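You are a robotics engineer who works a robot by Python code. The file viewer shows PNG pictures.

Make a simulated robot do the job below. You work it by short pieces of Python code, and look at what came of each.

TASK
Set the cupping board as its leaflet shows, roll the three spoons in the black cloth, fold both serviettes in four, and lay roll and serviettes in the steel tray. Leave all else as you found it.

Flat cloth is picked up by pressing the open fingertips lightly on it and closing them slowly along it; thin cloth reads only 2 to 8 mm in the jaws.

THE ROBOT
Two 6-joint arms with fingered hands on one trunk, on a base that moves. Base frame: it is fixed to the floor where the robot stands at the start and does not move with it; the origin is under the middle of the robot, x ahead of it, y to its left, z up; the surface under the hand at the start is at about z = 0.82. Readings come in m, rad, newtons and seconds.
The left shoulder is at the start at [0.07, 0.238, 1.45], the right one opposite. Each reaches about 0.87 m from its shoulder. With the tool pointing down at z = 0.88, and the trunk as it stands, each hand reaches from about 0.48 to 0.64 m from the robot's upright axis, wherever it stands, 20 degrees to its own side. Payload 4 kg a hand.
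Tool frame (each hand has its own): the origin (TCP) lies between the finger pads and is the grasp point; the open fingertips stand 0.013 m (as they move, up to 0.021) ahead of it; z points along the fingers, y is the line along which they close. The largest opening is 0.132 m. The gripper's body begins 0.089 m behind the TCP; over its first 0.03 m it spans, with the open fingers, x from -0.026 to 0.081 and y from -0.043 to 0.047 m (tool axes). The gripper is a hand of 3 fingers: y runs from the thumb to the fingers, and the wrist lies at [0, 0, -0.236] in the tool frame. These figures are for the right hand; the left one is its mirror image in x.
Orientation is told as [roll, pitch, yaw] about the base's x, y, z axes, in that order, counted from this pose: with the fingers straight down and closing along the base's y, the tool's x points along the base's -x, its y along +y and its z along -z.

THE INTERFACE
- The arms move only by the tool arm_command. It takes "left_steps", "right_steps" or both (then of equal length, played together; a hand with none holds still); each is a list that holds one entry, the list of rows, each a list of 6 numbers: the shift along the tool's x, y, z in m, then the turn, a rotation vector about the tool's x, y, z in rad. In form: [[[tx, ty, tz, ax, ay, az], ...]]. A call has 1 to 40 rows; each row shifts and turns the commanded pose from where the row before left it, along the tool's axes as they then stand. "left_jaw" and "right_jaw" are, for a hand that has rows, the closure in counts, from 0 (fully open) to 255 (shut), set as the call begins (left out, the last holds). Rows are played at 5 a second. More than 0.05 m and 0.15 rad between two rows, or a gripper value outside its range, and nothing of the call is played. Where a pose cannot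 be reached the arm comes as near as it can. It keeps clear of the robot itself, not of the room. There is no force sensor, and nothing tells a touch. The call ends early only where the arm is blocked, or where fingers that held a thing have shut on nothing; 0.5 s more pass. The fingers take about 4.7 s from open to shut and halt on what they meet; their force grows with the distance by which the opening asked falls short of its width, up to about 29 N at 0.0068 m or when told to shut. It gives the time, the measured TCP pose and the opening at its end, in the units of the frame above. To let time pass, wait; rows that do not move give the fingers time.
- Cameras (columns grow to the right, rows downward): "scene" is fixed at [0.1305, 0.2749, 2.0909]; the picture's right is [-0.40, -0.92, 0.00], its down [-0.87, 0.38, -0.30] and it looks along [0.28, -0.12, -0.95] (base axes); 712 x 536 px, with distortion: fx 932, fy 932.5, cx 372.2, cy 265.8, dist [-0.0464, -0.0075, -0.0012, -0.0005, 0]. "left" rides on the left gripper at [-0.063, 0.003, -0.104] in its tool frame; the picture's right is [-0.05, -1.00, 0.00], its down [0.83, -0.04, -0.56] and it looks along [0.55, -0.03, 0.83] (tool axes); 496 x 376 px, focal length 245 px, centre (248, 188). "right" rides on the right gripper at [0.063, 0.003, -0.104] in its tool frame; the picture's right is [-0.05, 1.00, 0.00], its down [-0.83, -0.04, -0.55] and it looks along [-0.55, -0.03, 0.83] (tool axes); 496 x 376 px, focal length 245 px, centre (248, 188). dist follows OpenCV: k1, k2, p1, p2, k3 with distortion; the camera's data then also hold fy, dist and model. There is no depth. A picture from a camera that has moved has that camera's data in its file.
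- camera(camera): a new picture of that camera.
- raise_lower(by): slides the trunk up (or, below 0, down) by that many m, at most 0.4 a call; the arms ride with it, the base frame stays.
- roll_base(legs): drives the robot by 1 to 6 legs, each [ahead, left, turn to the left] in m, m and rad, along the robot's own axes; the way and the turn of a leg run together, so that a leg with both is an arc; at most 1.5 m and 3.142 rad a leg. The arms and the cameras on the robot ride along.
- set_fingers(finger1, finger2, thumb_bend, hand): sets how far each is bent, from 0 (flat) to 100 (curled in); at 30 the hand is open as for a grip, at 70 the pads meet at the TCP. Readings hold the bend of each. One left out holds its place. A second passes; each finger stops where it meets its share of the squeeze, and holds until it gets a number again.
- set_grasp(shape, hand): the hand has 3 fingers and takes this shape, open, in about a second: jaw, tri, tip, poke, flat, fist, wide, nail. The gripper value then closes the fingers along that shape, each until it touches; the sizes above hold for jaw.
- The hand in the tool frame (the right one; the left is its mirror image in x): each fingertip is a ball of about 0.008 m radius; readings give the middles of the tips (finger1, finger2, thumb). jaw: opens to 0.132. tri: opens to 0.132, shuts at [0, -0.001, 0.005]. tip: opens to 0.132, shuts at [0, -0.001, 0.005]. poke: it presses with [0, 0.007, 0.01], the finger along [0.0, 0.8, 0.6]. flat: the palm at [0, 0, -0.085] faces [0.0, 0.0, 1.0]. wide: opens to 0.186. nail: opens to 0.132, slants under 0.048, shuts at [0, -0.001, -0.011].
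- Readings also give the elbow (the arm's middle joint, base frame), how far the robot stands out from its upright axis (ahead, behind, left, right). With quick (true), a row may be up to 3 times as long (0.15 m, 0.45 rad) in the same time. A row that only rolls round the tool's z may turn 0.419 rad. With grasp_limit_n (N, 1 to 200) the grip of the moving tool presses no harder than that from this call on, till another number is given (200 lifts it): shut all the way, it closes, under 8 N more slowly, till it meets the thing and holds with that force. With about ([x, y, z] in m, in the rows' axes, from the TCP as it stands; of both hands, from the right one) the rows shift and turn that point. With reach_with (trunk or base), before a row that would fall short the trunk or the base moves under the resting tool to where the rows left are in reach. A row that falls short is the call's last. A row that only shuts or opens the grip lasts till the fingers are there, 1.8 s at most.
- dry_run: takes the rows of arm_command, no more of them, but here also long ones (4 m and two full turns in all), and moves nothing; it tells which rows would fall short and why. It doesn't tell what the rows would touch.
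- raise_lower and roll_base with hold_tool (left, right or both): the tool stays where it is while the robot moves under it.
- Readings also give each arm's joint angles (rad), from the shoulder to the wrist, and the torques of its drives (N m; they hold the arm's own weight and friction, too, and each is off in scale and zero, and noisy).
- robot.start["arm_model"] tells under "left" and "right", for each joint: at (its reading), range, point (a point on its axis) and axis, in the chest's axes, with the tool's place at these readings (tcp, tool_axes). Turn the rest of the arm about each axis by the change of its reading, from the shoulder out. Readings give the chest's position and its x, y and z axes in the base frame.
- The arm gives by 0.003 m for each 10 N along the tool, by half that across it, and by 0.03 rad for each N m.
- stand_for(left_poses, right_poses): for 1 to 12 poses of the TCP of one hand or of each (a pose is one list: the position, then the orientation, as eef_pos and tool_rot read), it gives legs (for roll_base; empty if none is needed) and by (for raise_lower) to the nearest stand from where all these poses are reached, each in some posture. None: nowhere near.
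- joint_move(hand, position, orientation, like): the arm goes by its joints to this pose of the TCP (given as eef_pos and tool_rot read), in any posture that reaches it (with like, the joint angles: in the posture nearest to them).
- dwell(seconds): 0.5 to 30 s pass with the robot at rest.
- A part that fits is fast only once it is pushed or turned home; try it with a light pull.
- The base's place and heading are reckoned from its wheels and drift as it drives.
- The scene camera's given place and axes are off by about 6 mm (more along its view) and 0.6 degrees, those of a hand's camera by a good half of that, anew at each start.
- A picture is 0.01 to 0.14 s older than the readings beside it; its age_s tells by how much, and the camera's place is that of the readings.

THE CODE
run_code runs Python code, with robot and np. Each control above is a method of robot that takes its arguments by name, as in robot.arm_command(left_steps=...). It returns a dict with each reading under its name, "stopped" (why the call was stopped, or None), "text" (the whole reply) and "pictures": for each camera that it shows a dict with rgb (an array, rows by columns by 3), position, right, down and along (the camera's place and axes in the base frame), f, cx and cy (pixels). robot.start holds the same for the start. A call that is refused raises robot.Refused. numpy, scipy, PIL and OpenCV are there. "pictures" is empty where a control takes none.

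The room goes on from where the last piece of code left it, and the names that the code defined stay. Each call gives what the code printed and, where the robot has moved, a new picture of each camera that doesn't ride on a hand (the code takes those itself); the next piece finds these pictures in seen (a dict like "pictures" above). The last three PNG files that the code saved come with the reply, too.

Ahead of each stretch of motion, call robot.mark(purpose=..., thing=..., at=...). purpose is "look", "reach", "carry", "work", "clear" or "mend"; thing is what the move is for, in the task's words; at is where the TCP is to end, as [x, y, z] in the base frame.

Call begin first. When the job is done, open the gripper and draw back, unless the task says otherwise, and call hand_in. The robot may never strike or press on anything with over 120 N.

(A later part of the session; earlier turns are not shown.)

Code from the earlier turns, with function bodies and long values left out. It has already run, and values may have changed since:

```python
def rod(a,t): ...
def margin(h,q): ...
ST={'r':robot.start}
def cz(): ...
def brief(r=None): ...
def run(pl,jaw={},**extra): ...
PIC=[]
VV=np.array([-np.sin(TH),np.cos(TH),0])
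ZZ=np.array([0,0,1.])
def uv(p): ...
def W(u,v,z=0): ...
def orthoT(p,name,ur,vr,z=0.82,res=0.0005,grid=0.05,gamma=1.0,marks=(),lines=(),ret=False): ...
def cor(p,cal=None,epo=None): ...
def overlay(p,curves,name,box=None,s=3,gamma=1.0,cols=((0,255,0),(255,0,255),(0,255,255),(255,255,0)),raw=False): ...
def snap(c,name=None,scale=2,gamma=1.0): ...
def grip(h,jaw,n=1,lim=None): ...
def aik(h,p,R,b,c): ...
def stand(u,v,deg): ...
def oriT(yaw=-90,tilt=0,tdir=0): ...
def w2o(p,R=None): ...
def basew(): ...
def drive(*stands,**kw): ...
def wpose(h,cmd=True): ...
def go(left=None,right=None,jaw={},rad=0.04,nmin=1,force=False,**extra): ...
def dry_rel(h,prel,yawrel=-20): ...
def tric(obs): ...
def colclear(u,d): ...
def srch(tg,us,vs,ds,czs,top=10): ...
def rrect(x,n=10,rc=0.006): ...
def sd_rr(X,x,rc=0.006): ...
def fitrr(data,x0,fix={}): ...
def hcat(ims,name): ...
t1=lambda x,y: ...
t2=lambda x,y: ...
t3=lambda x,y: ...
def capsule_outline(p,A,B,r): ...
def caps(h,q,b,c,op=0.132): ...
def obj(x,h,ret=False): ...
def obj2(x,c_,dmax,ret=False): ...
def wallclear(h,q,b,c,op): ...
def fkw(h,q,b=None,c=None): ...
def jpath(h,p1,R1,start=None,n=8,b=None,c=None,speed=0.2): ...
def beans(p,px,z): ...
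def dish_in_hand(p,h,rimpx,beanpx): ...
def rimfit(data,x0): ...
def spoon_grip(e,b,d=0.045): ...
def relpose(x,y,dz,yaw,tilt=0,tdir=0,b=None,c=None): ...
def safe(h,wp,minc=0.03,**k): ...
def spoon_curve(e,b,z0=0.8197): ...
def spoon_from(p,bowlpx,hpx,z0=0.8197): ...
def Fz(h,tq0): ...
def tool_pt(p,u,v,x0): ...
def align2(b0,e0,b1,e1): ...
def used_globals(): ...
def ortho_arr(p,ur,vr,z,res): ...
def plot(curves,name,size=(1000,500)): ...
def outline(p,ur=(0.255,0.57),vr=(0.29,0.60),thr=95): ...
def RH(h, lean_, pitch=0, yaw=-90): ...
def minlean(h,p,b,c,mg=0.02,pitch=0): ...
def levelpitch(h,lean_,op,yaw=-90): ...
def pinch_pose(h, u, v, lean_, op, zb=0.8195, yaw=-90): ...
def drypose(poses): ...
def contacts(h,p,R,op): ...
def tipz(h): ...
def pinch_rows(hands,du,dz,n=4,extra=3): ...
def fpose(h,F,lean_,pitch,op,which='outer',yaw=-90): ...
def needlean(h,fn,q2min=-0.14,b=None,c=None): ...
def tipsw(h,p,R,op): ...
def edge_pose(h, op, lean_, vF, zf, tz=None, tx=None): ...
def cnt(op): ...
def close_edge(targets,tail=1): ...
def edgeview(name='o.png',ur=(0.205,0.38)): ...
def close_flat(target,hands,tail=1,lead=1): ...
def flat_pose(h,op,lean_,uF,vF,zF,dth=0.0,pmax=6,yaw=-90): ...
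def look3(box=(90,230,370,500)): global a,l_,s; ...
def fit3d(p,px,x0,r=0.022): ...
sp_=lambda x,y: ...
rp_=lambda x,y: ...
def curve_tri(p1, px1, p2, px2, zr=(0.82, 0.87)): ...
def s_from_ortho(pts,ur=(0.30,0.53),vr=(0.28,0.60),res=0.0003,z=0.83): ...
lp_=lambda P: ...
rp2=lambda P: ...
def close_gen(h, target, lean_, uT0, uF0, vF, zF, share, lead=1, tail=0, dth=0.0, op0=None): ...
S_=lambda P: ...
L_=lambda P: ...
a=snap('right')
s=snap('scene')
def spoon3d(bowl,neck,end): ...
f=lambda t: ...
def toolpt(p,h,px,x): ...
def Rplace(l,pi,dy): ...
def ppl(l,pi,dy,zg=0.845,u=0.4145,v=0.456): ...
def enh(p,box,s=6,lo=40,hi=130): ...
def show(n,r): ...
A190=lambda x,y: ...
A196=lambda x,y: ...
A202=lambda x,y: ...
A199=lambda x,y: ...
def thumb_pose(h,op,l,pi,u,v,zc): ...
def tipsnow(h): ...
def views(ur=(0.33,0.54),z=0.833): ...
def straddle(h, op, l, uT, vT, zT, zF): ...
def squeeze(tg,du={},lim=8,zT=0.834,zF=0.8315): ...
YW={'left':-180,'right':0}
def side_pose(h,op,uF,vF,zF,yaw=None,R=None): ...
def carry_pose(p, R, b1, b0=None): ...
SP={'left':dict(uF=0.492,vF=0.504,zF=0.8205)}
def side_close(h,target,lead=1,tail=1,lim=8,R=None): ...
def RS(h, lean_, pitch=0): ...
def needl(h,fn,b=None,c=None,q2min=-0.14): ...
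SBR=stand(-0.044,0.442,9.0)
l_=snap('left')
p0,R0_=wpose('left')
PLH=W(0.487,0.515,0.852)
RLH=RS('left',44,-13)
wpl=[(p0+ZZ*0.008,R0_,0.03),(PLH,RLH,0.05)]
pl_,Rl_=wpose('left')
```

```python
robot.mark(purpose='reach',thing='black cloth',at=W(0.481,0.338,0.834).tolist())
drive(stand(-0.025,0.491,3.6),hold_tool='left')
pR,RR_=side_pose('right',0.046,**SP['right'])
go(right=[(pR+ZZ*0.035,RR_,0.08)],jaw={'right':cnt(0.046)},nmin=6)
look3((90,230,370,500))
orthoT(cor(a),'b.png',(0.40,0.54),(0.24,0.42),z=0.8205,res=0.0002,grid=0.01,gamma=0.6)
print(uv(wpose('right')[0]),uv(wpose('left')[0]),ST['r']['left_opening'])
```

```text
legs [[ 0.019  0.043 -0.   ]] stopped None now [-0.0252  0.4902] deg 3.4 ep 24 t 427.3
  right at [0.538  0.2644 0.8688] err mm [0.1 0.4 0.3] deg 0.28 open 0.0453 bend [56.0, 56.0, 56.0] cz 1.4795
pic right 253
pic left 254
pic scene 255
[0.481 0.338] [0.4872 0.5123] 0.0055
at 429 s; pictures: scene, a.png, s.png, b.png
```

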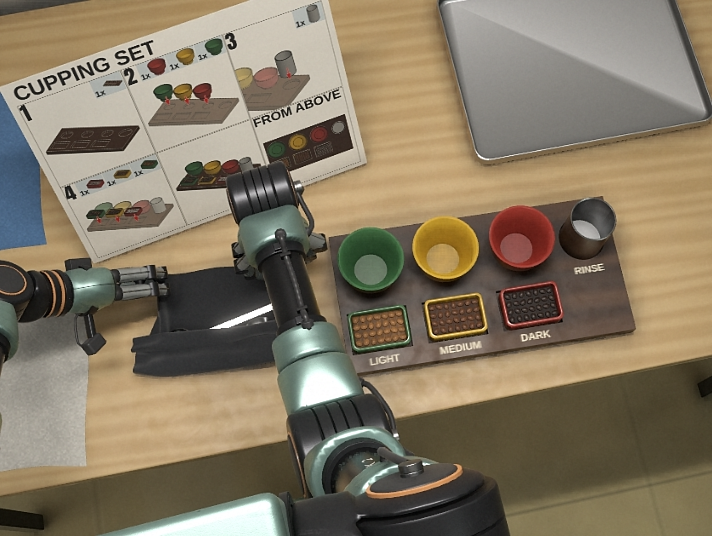

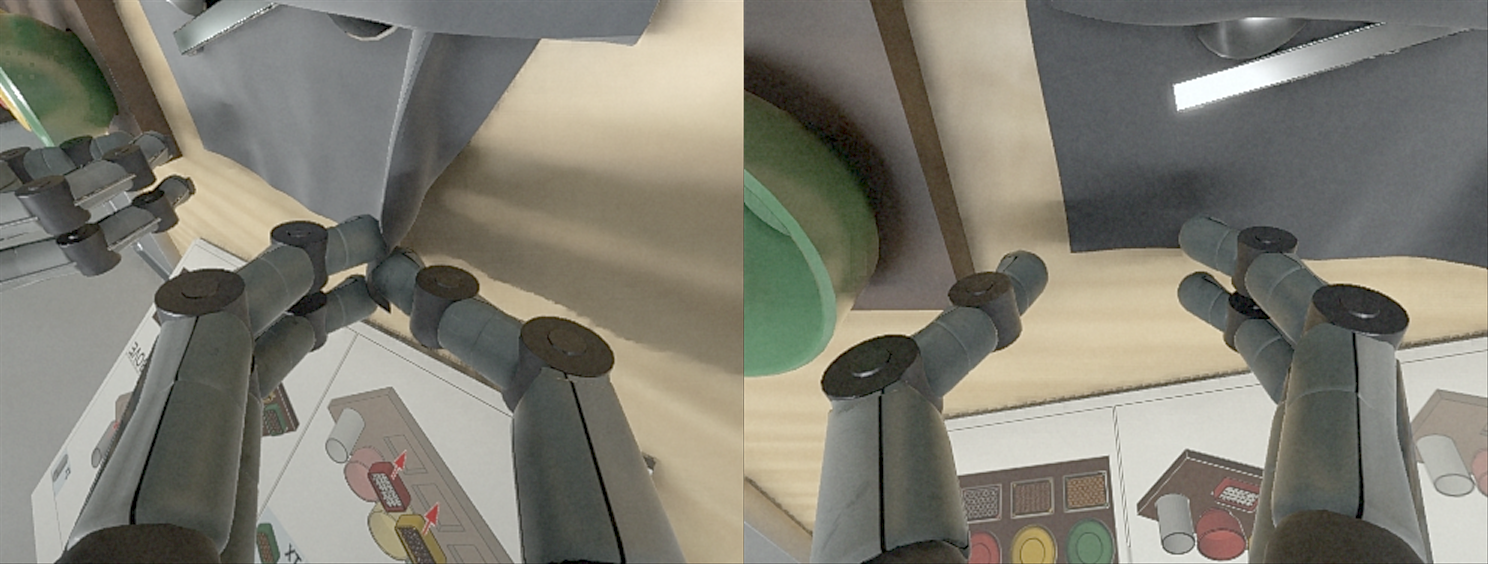

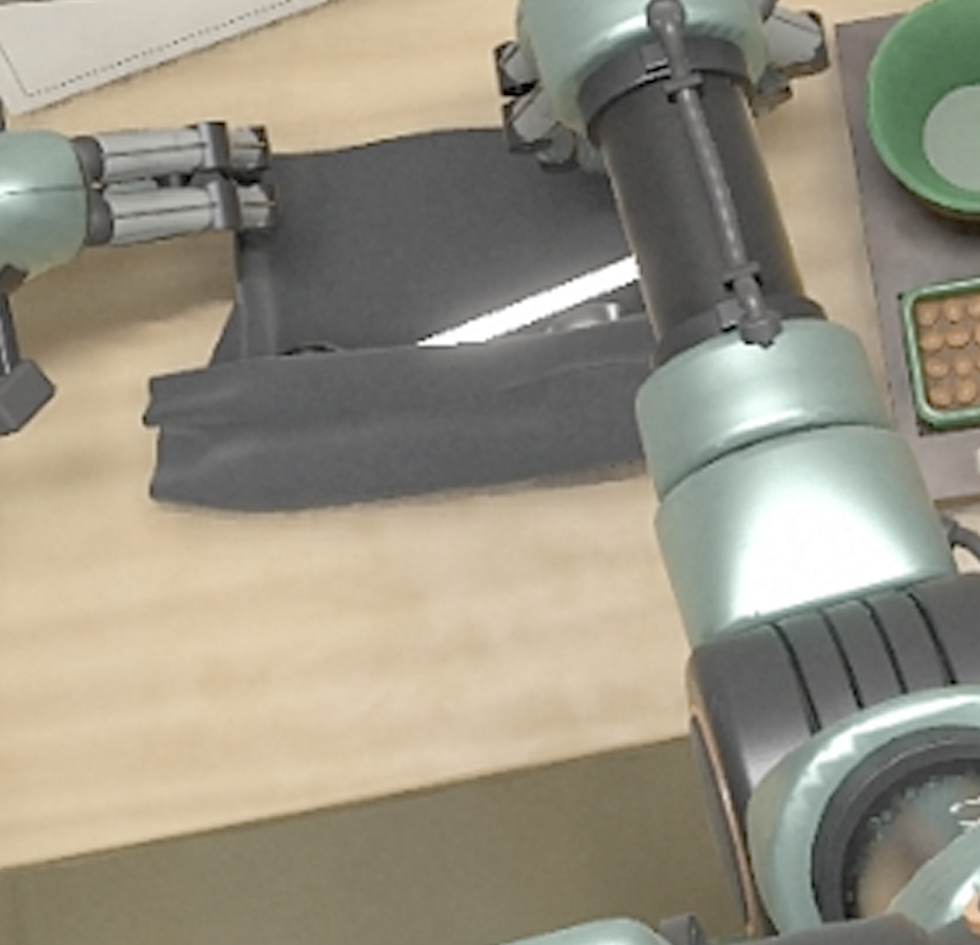

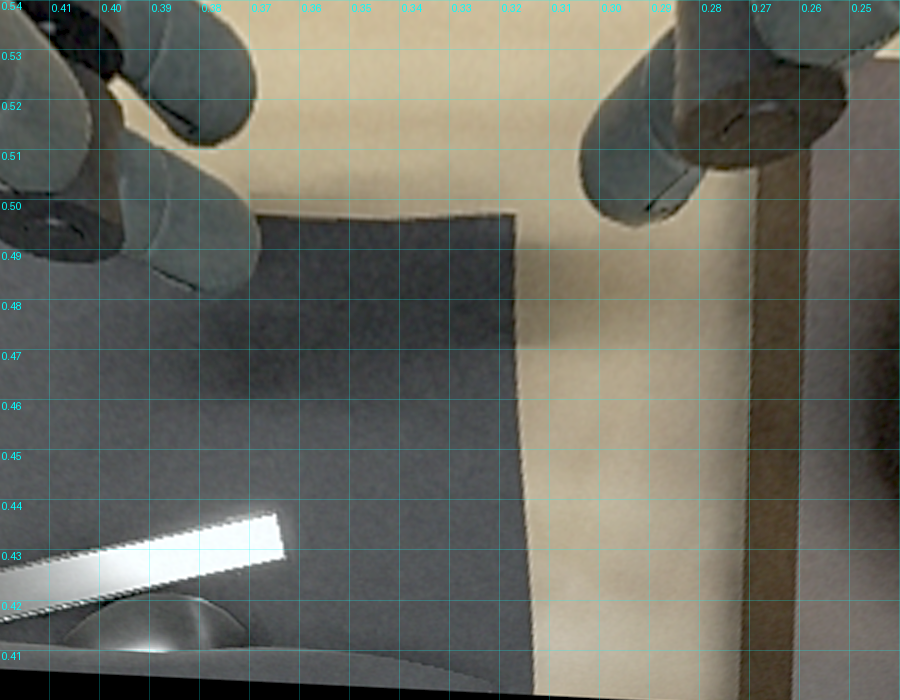

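```python
robot.mark(purpose='reach',thing='black cloth',at=pR.tolist())
go(right=[(pR+ZZ*0.008,RR_,0.05),(pR,RR_,0.02)],rad=0.003)
print(np.array(tipsnow('right')))
robot.mark(purpose='work',thing='black cloth',at=W(0.481,0.36,0.834).tolist())
side_close('right',0.016)
a=snap('right'); print(np.array(tipsnow('right')),ST['r']['right_fingertips'])
overlay(a,[],'a.png',s=2.5,gamma=0.55)
```

```text
right at [0.5387 0.2649 0.8349] err mm [0.8 0.9 1.4] deg 0.29 open 0.0455 bend [56.0, 56.0, 56.0] cz 1.4795
[[0.4687 0.3689 0.8284]
 [0.4938 0.3691 0.8283]
 [0.4806 0.3063 0.8293]]
  right at [0.5411 0.2794 0.834 ] err mm [0.7 0.6 0.5] deg 0.37 open 0.0125 bend [67.0, 68.0, 66.0] cz 1.4795
pic right 256
[[0.4691 0.366  0.8298]
 [0.4923 0.3655 0.8299]
 [0.4811 0.3395 0.8309]] [[0.0119, 0.013, 0.0037], [-0.0113, 0.0125, 0.0036], [-0.0001, -0.0135, 0.0026]]
at 432 s; pictures: scene, a.png
```

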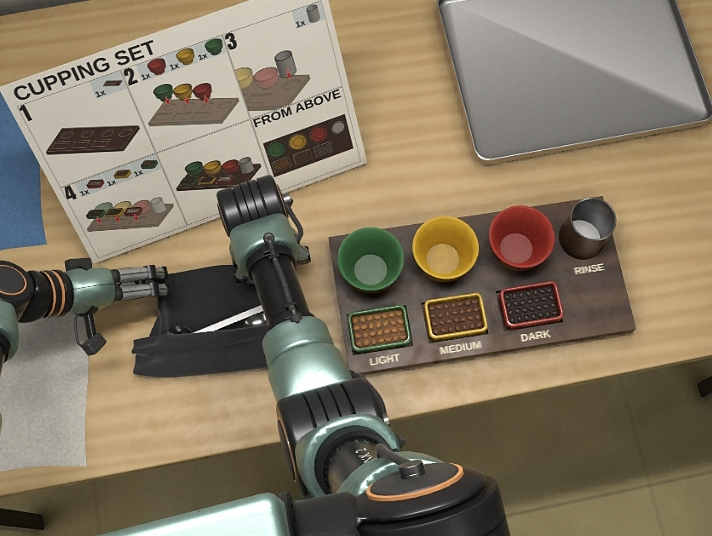

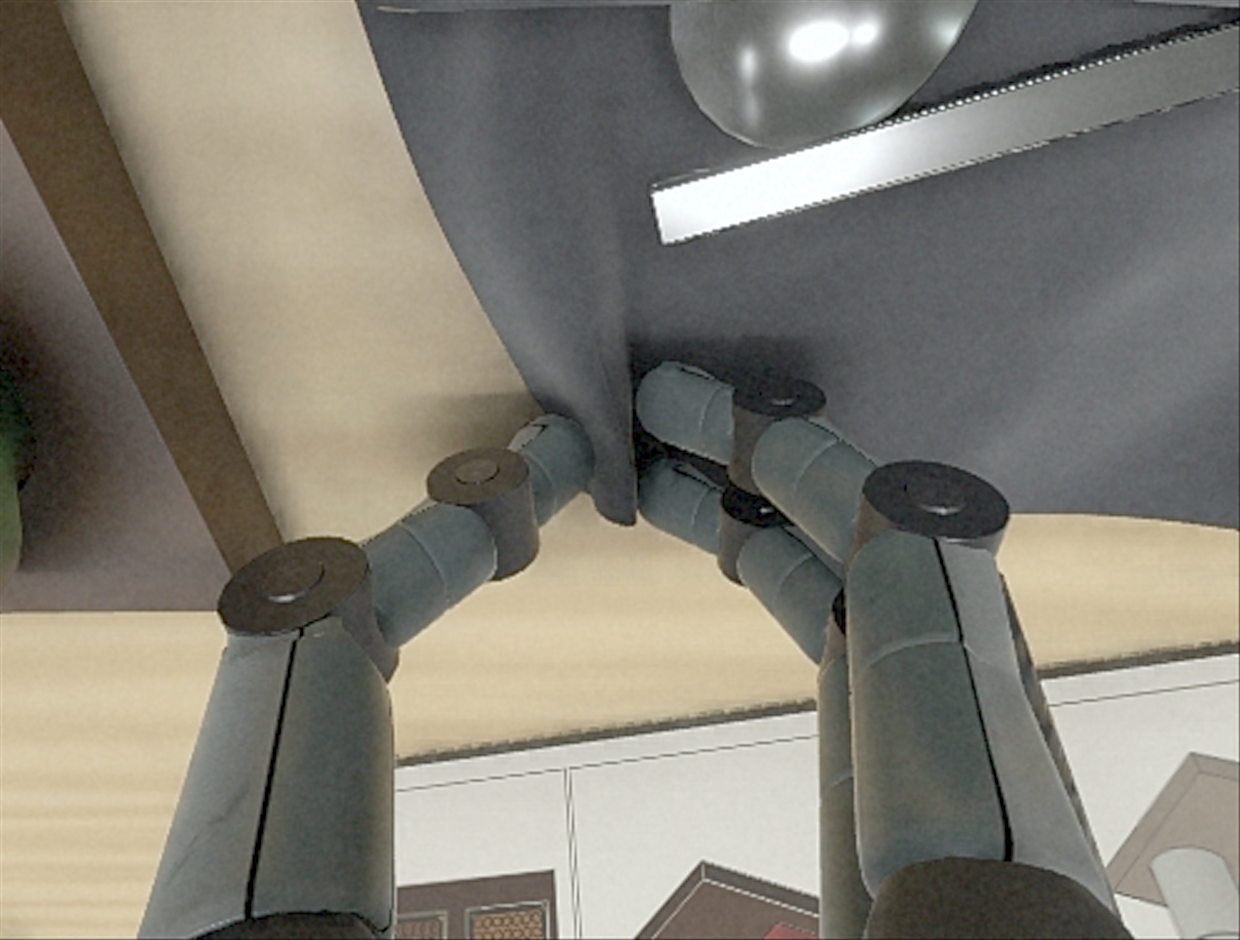

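```python
SP['right']['vF']=0.3665
side_close('right',0.0,lead=0,tail=2)
look3((90,230,370,500))
orthoT(cor(s),'b.png',(0.33,0.54),(0.29,0.60),z=0.83,res=0.00025,grid=0.01,gamma=0.5)
print(np.array(tipsnow('right')),ST['r']['right_fingertips'])
```

```text
right at [0.5417 0.2847 0.8332] err mm [ 0.4  0.5 -0.3] deg 0.26 open 0.0059 bend [71.0, 71.0, 69.0] cz 1.4794
pic right 257
pic left 258
pic scene 259
[[0.4688 0.3645 0.831 ]
 [0.4932 0.3651 0.8307]
 [0.4809 0.3516 0.833 ]] [[0.0122, 0.006, 0.0025], [-0.0122, 0.0066, 0.0028], [0.0001, -0.0069, 0.0005]]
at 434 s; pictures: scene, a.png, s.png, b.png
```

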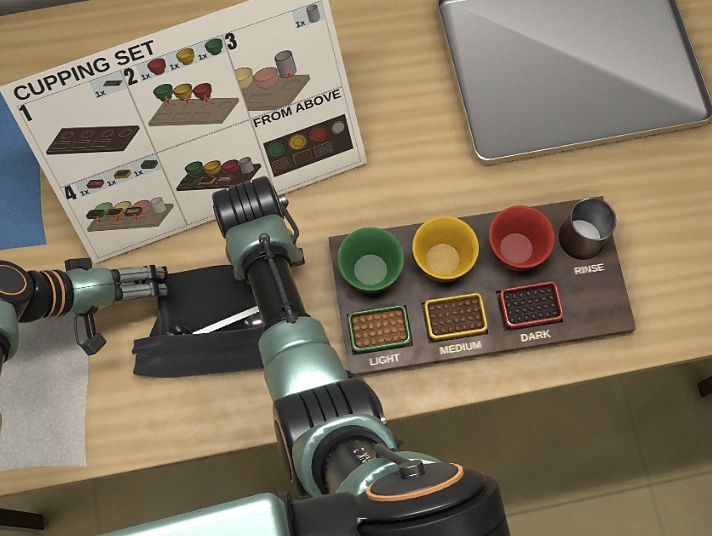

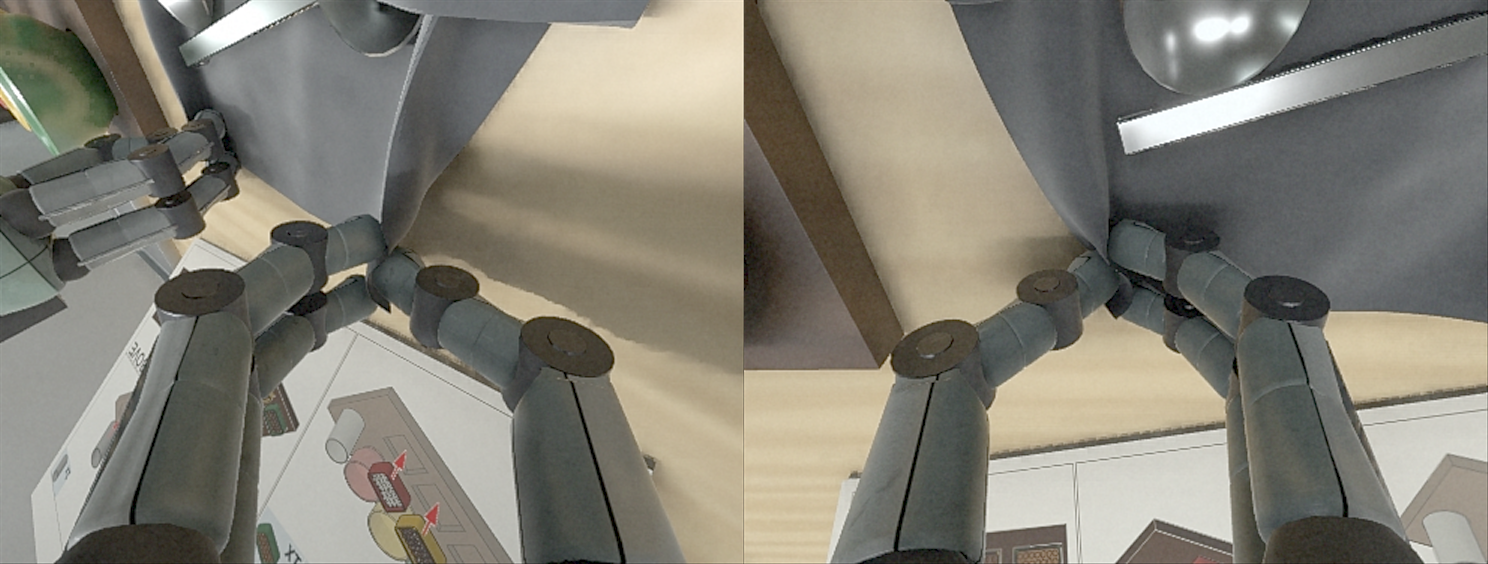

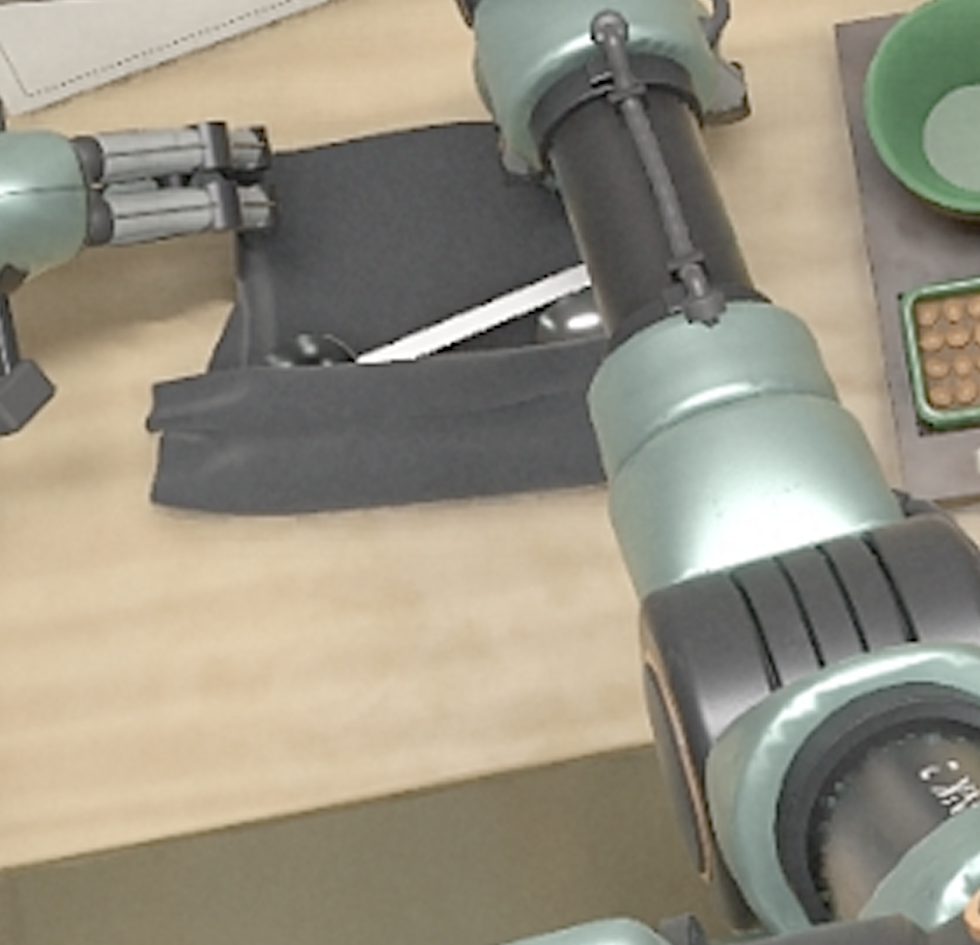

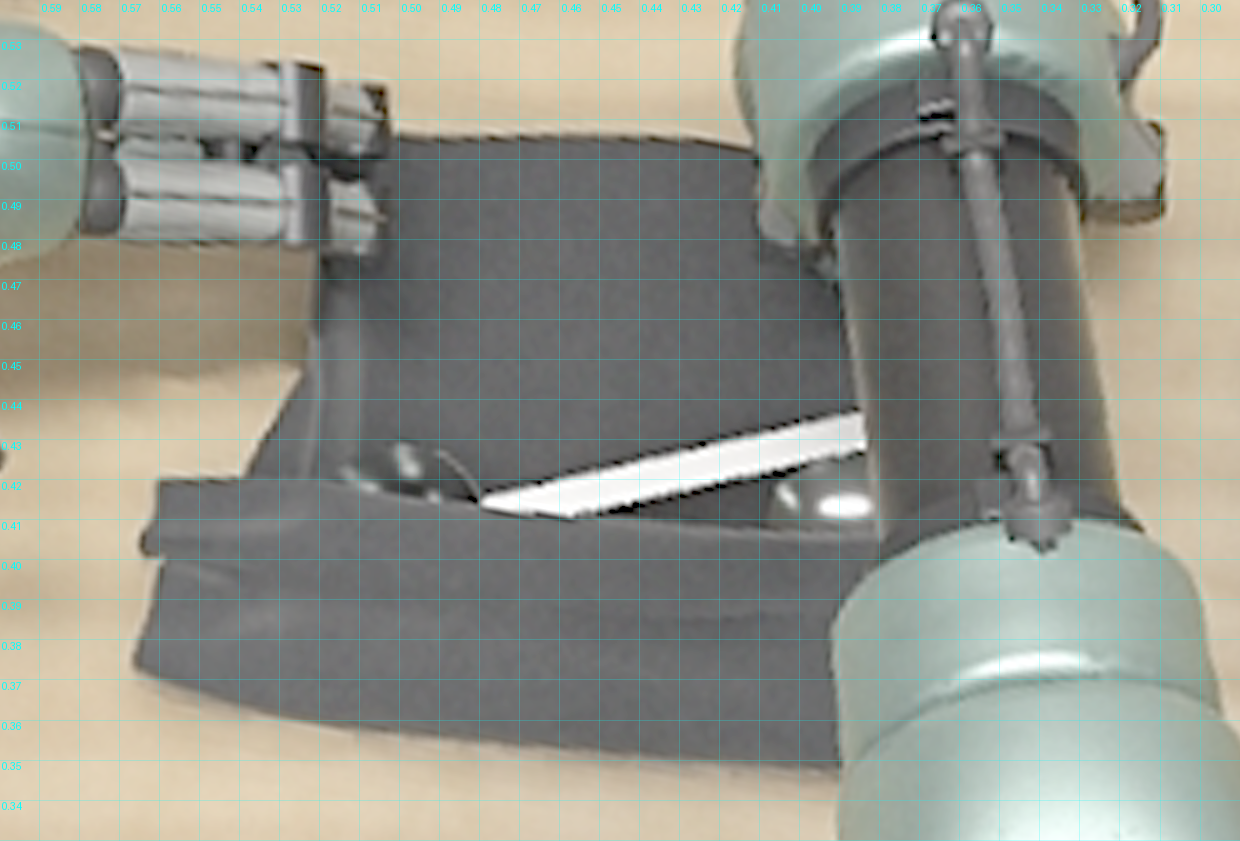

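```python
robot.mark(purpose='mend',thing='spoon',at=W(0.395,0.345,0.888).tolist())
p0,R0_=wpose('right')
# open while the thumb draws the corner back flat
pl={'right':[w2o(*side_pose('right',min(0.03,0.006+0.0056*k),0.481,0.3665,0.8205+0.001*k)) for k in range(1,6)]}
run(pl,{'right':cnt(0.03)})
p0,R0_=wpose('right')
wp=[(p0+ZZ*0.04,R0_,0.08),(W(0.39,0.35,0.888),RH('right',8,0),0.12)]
safe('right',wp,0.02,op=0.03,rad=0.02)
go(right=wp,rad=0.02)
look3((90,230,370,500))
orthoT(cor(a),'b.png',(0.32,0.48),(0.29,0.45),z=0.833,res=0.00015,grid=0.01,gamma=0.5)
```

```text
right at [0.5394 0.2696 0.8382] err mm [ 0.6  0.2 -0.3] deg 0.32 open 0.0297 bend [61.0, 61.0, 61.0] cz 1.4794
right rows 16 margin 0.05 leaflet (0.085, 'f1', [0.481, 0.343])
  right at [0.4508 0.2911 0.8881] err mm [0.7 0.4 0.1] deg 0.18 open 0.0297 bend [61.0, 61.0, 61.0] cz 1.4794
pic right 260
pic left 261
pic scene 262
at 439 s; pictures: scene, a.png, s.png, b.png
```

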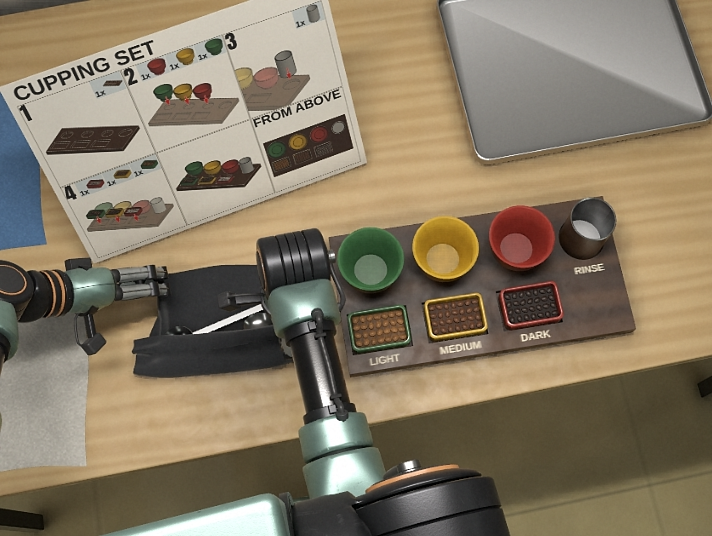

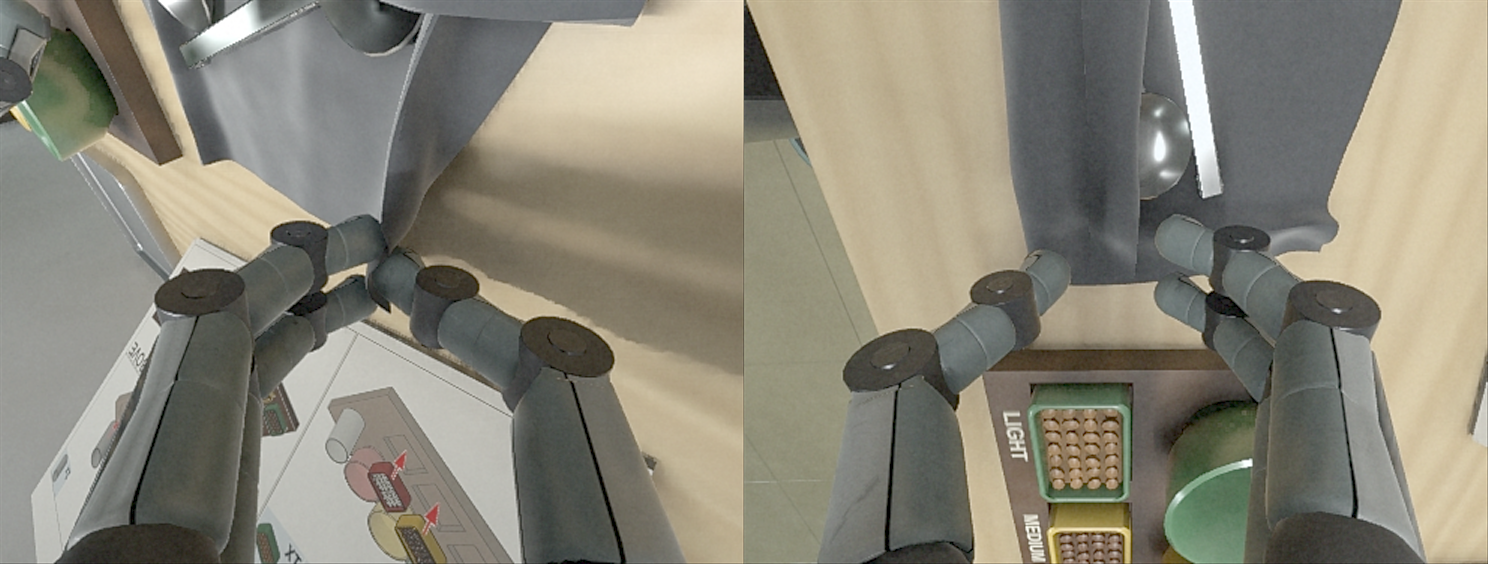

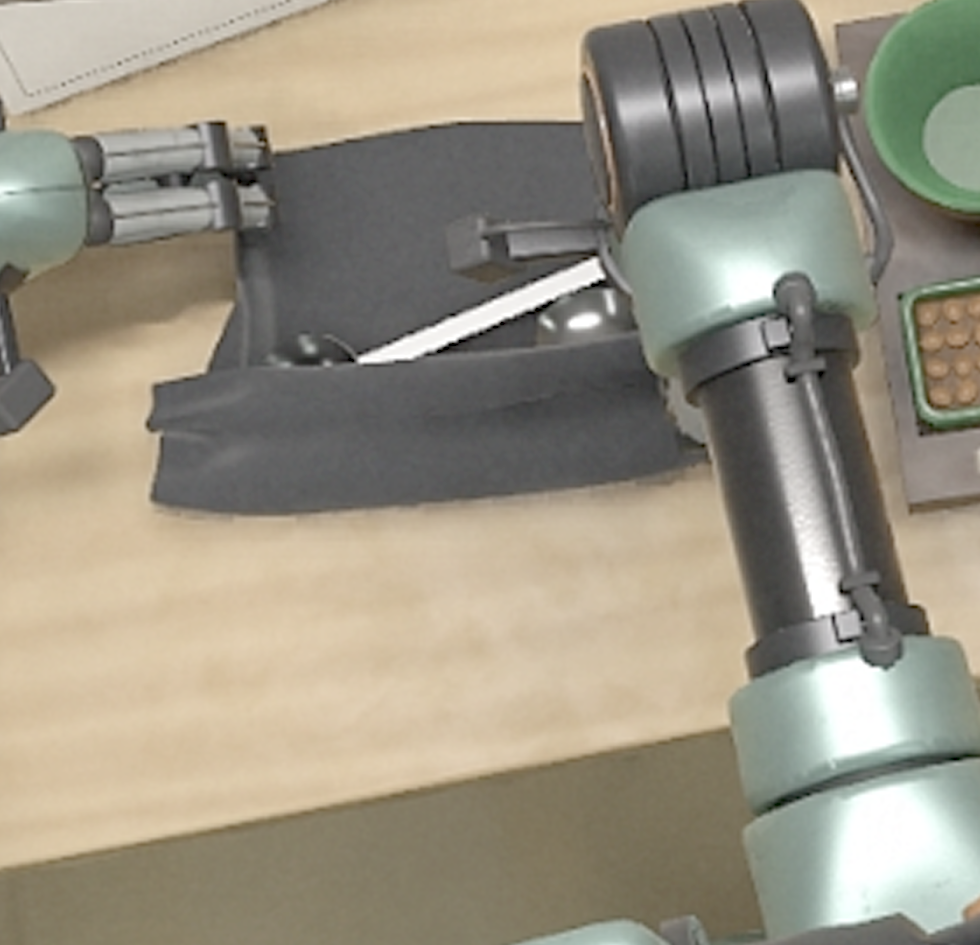

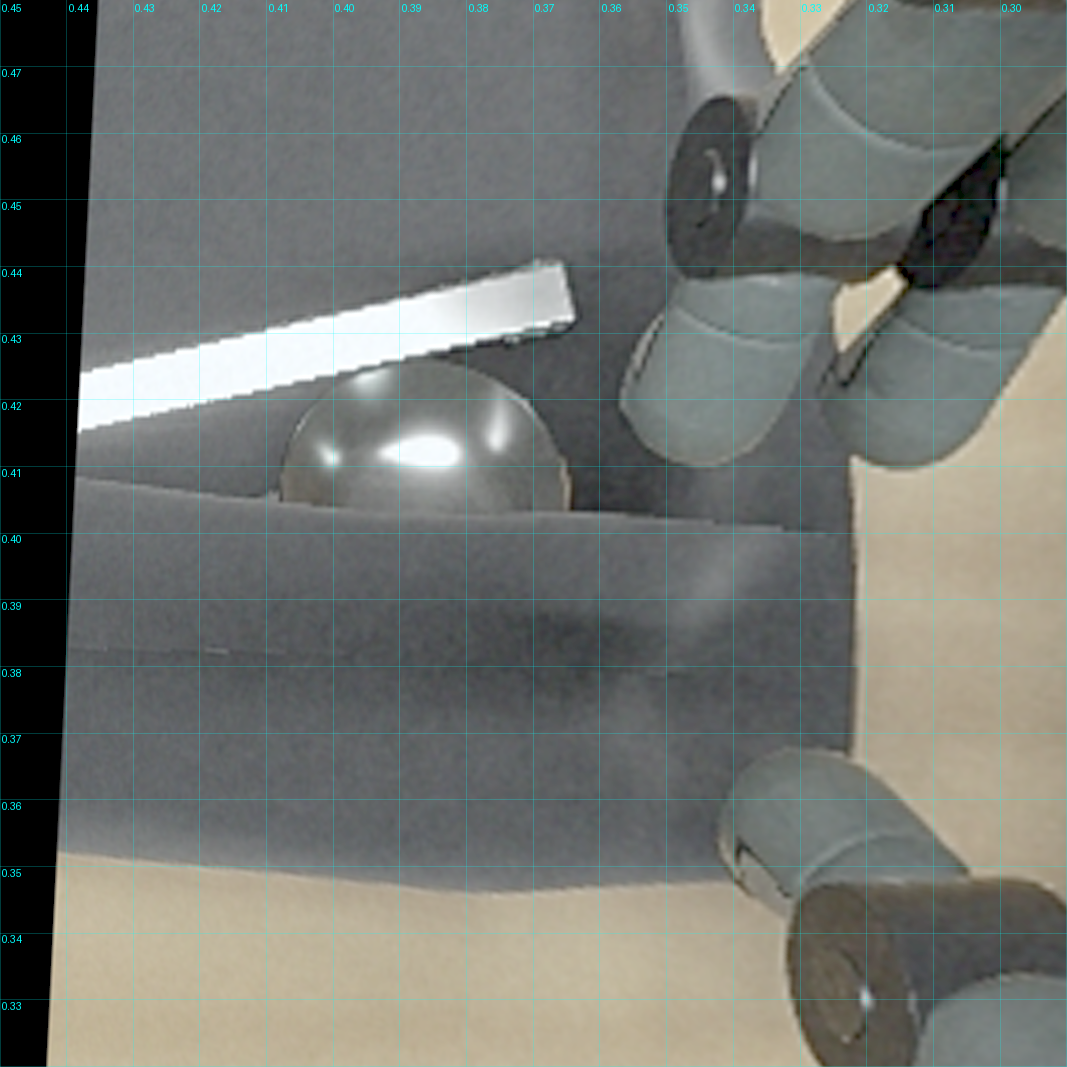

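```python
def finger_pose(h,op,l,pi,u,v,zc):
    # lower (outer) finger's centre at (u,v,zc)
    R=RH(h,l,pi); T=tipsw(h,np.zeros(3),R,op); return W(u,v,zc)-T[1],R
FP=finger_pose('right',0.0297,2,20,0.416,0.328,0.8312)
print([(uv(t).round(4),t[2].round(4)) for t in tipsw('right',*FP,0.0297)],aik('right',*FP,basew(),cz()))
robot.mark(purpose='mend',thing='black cloth',at=FP[0].tolist())
go(right=[(FP[0]+ZZ*0.02,FP[1],0.06),(*FP,0.04)],rad=0.01)
look3((90,230,370,500))
overlay(a,[],'b.png',box=(110,40,370,280),s=4.5,gamma=0.5)
print(np.array(tipsnow('right')))
```

```text
[(array([0.4163, 0.352 ]), np.float64(0.832)), (array([0.416, 0.328]), np.float64(0.8312)), (array([0.3725, 0.34  ]), np.float64(0.8483))] [ 0.3211 -0.0935  0.      0.9474 -0.018  -1.6166  0.113 ]
  right at [0.455  0.2794 0.8437] err mm [ 0.3 -0.2 -0.4] deg 0.26 open 0.0297 bend [61.0, 61.0, 61.0] cz 1.4795
pic right 263
pic left 264
pic scene 265
[[0.4172 0.3519 0.8319]
 [0.4151 0.3279 0.8317]
 [0.3728 0.3398 0.8496]]
at 440 s; pictures: scene, a.png, s.png, b.png
```

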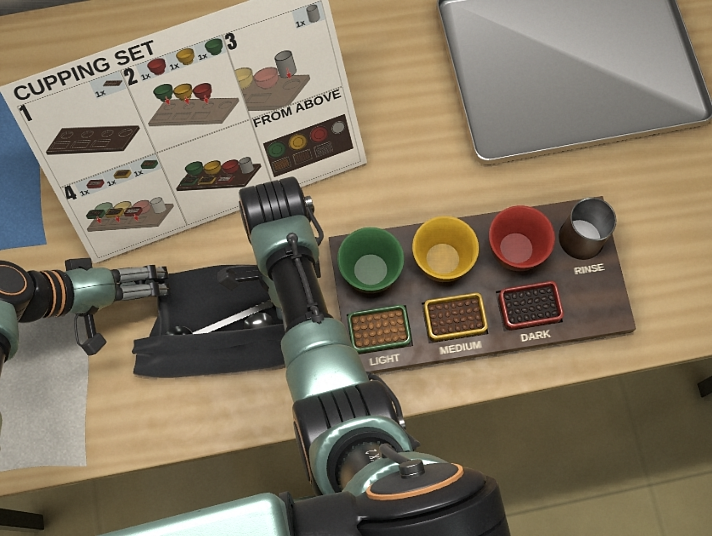

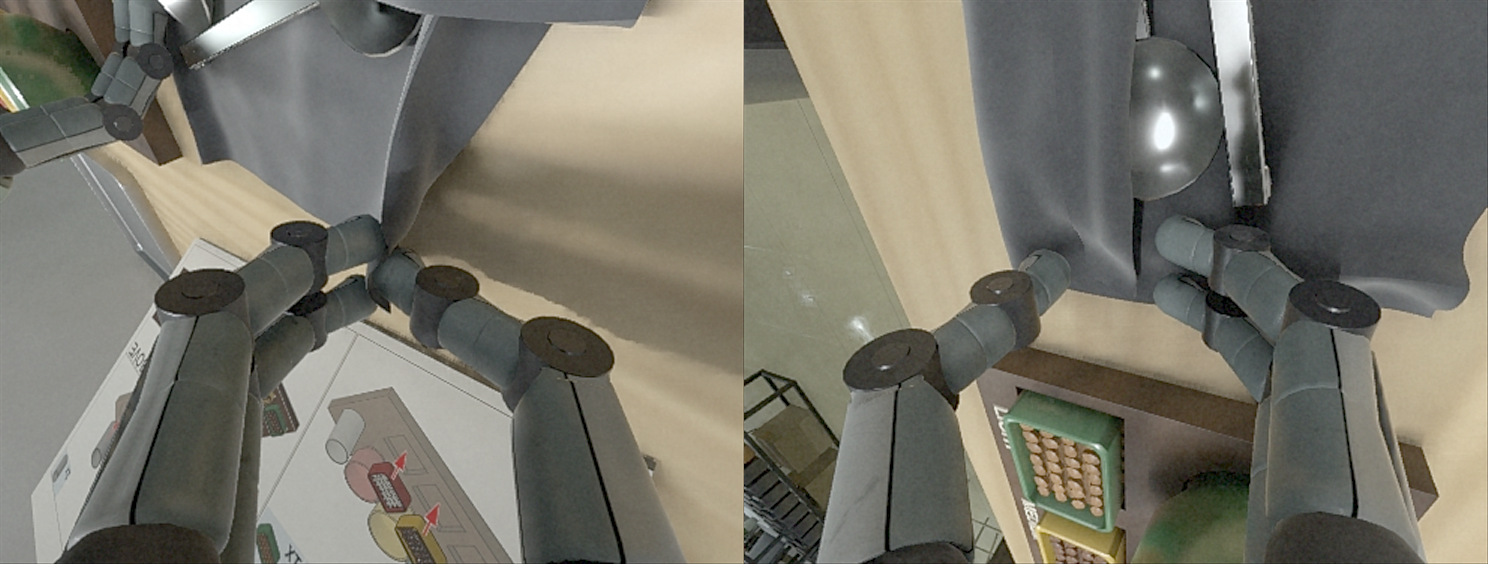

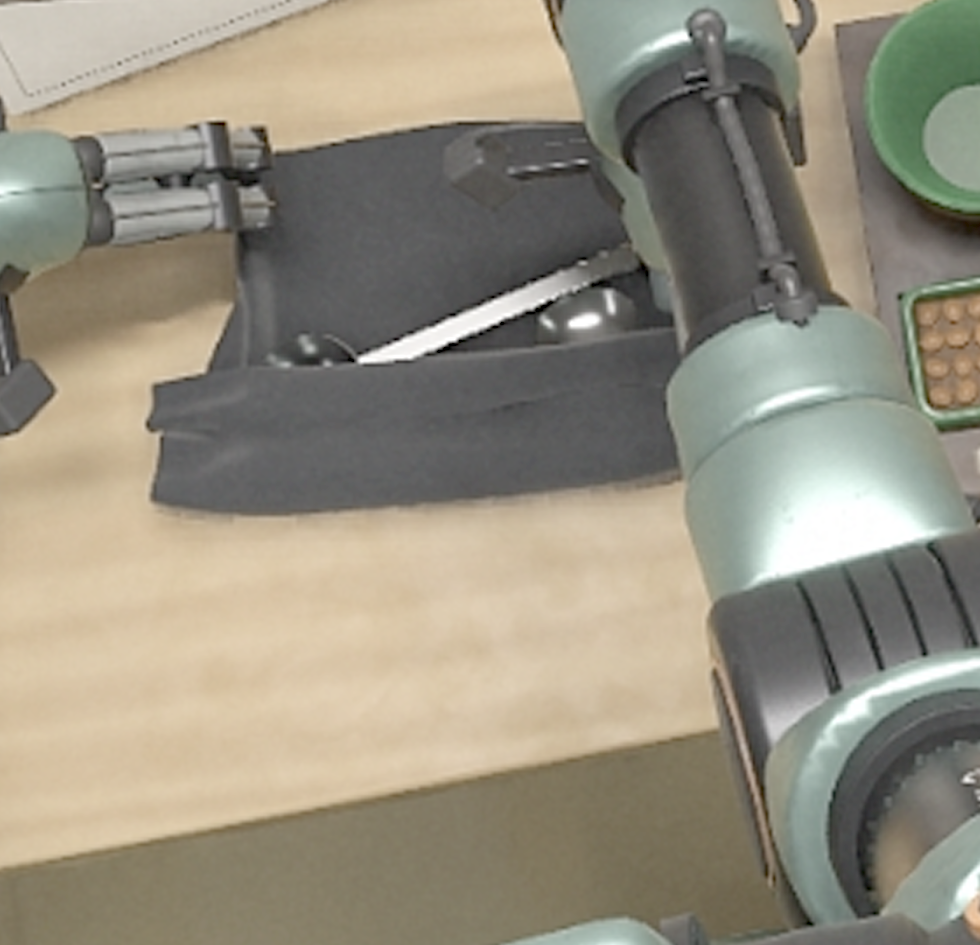

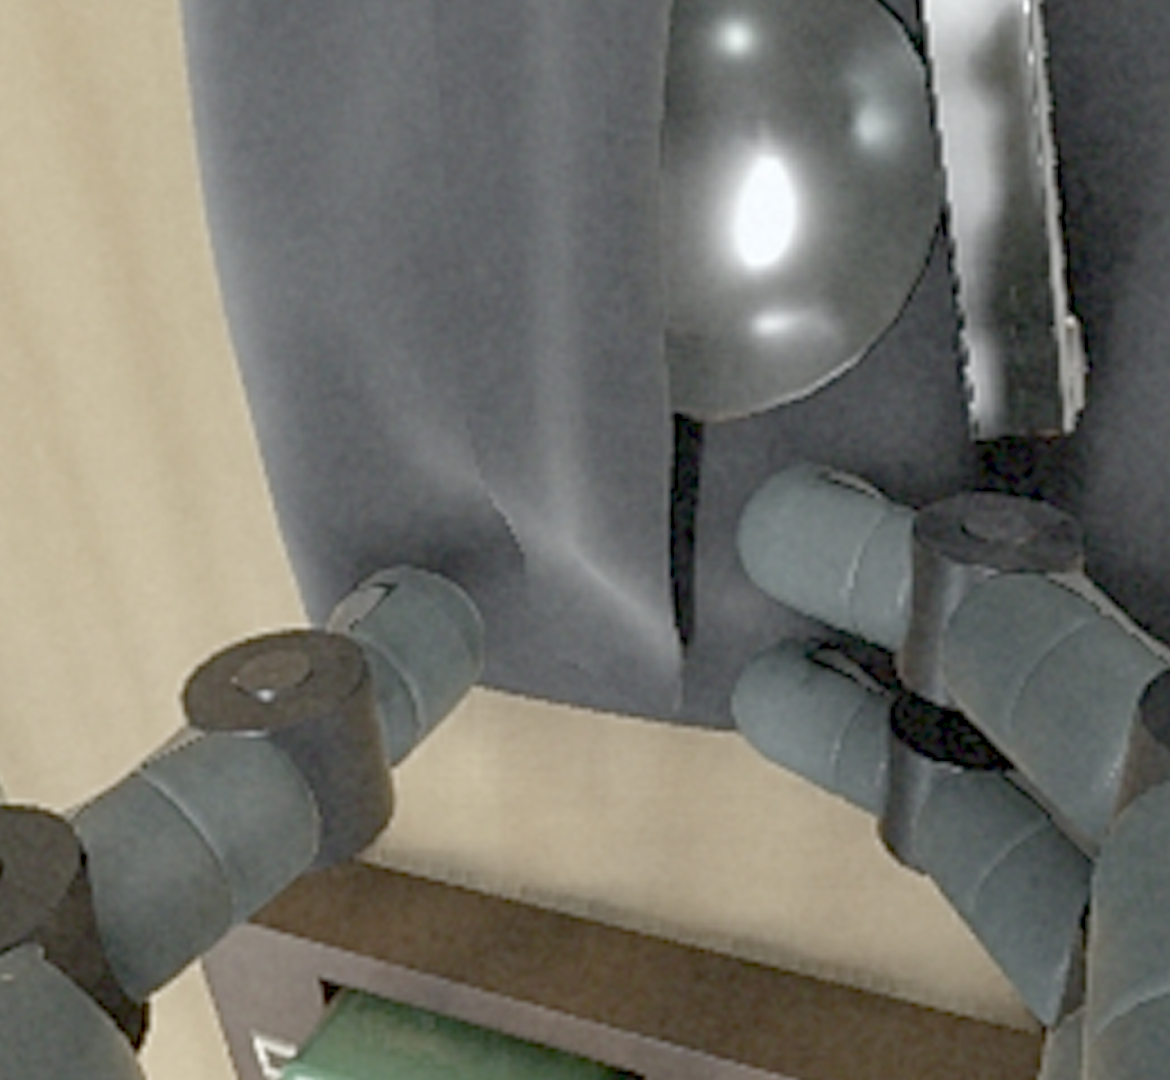

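```python
px263=np.array([(668,60),(660,200),(672,420),(670,500),(672,600),(682,700)])/4.5+[110,40]
px260=np.array([(1146,0),(1143,60),(1140,100),(1139,150),(1140,198),(1138,240),(1136,278)]); px260=(px260-[744,0])/1.5
print(curve_tri(a,px263,PIC[260],px260))
pts=np.vstack([np.array([(690,420),(770,408),(860,355),(925,270),(946,190),(925,80),(880,10)])/4.5+[110,40],(np.array([(1140,38),(1170,40),(1197,52)])-[744,0])/1.5])
for x0 in ([0,0],[0.4,0]):
    x,e=fit3d(a,pts,np.r_[W(0.405,0.386,0.833),x0]); print(uv(x[:3]),x[2].round(4),'n',uv(np.array([x[3],x[4],0])).round(2),round(e,1))
hcat([overlay(PIC[260],[],None,box=(230,0,330,200),s=5,gamma=0.5),overlay(a,[],None,box=(230,0,350,200),s=5,gamma=0.5)],'a.png')
```

```text
[[0.4038 0.3989 0.837  0.2   ]
 [0.4033 0.3877 0.839  0.1   ]
 [0.4033 0.3661 0.8375 0.1   ]
 [0.4028 0.3571 0.8375 0.1   ]
 [0.402  0.3436 0.8355 0.1   ]
 [0.4012 0.3263 0.8305 0.1   ]]
[0.4072 0.3867] 0.8395 n [ 0.3  -0.25] 1.9
[0.4072 0.3867] 0.8395 n [ 0.3  -0.25] 1.9
at 440 s; pictures: a.png
```

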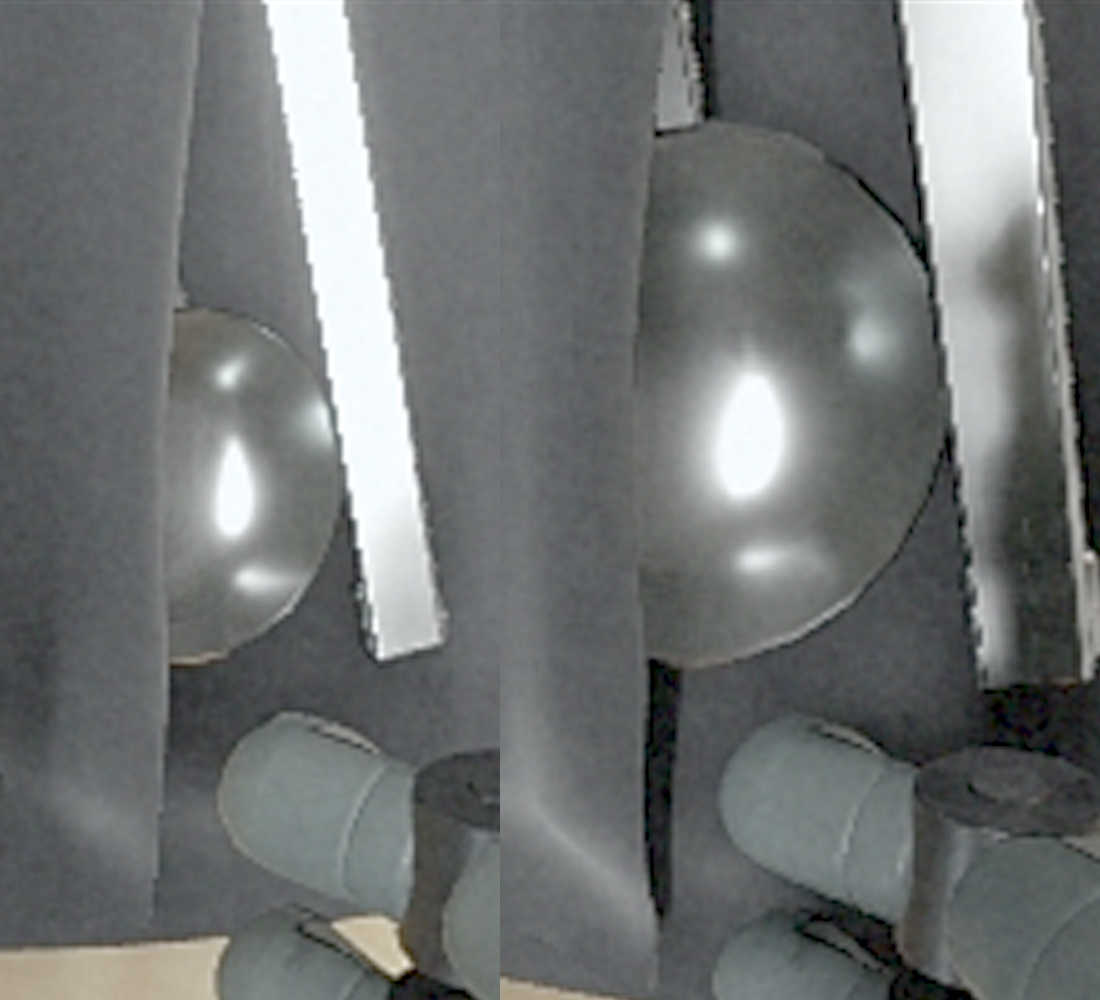

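```python
FP=finger_pose('right',0.0297,2,20,0.397,0.329,0.8306)
robot.mark(purpose='mend',thing='black cloth',at=FP[0].tolist())
go(right=[(*FP,0.03)],nmin=4)
a=snap('right'); overlay(a,[],'b.png',box=(110,40,370,280),s=4.5,gamma=0.5)
print(np.array(tipsnow('right')))
```

```text
right at [0.4367 0.2841 0.843 ] err mm [ 0.6  0.4 -0.5] deg 0.26 open 0.0297 bend [61.0, 61.0, 61.0] cz 1.4795
pic right 266
[[0.3982 0.3529 0.8313]
 [0.3961 0.3289 0.8311]
 [0.3538 0.3408 0.849 ]]
at 442 s; pictures: scene, b.png
```

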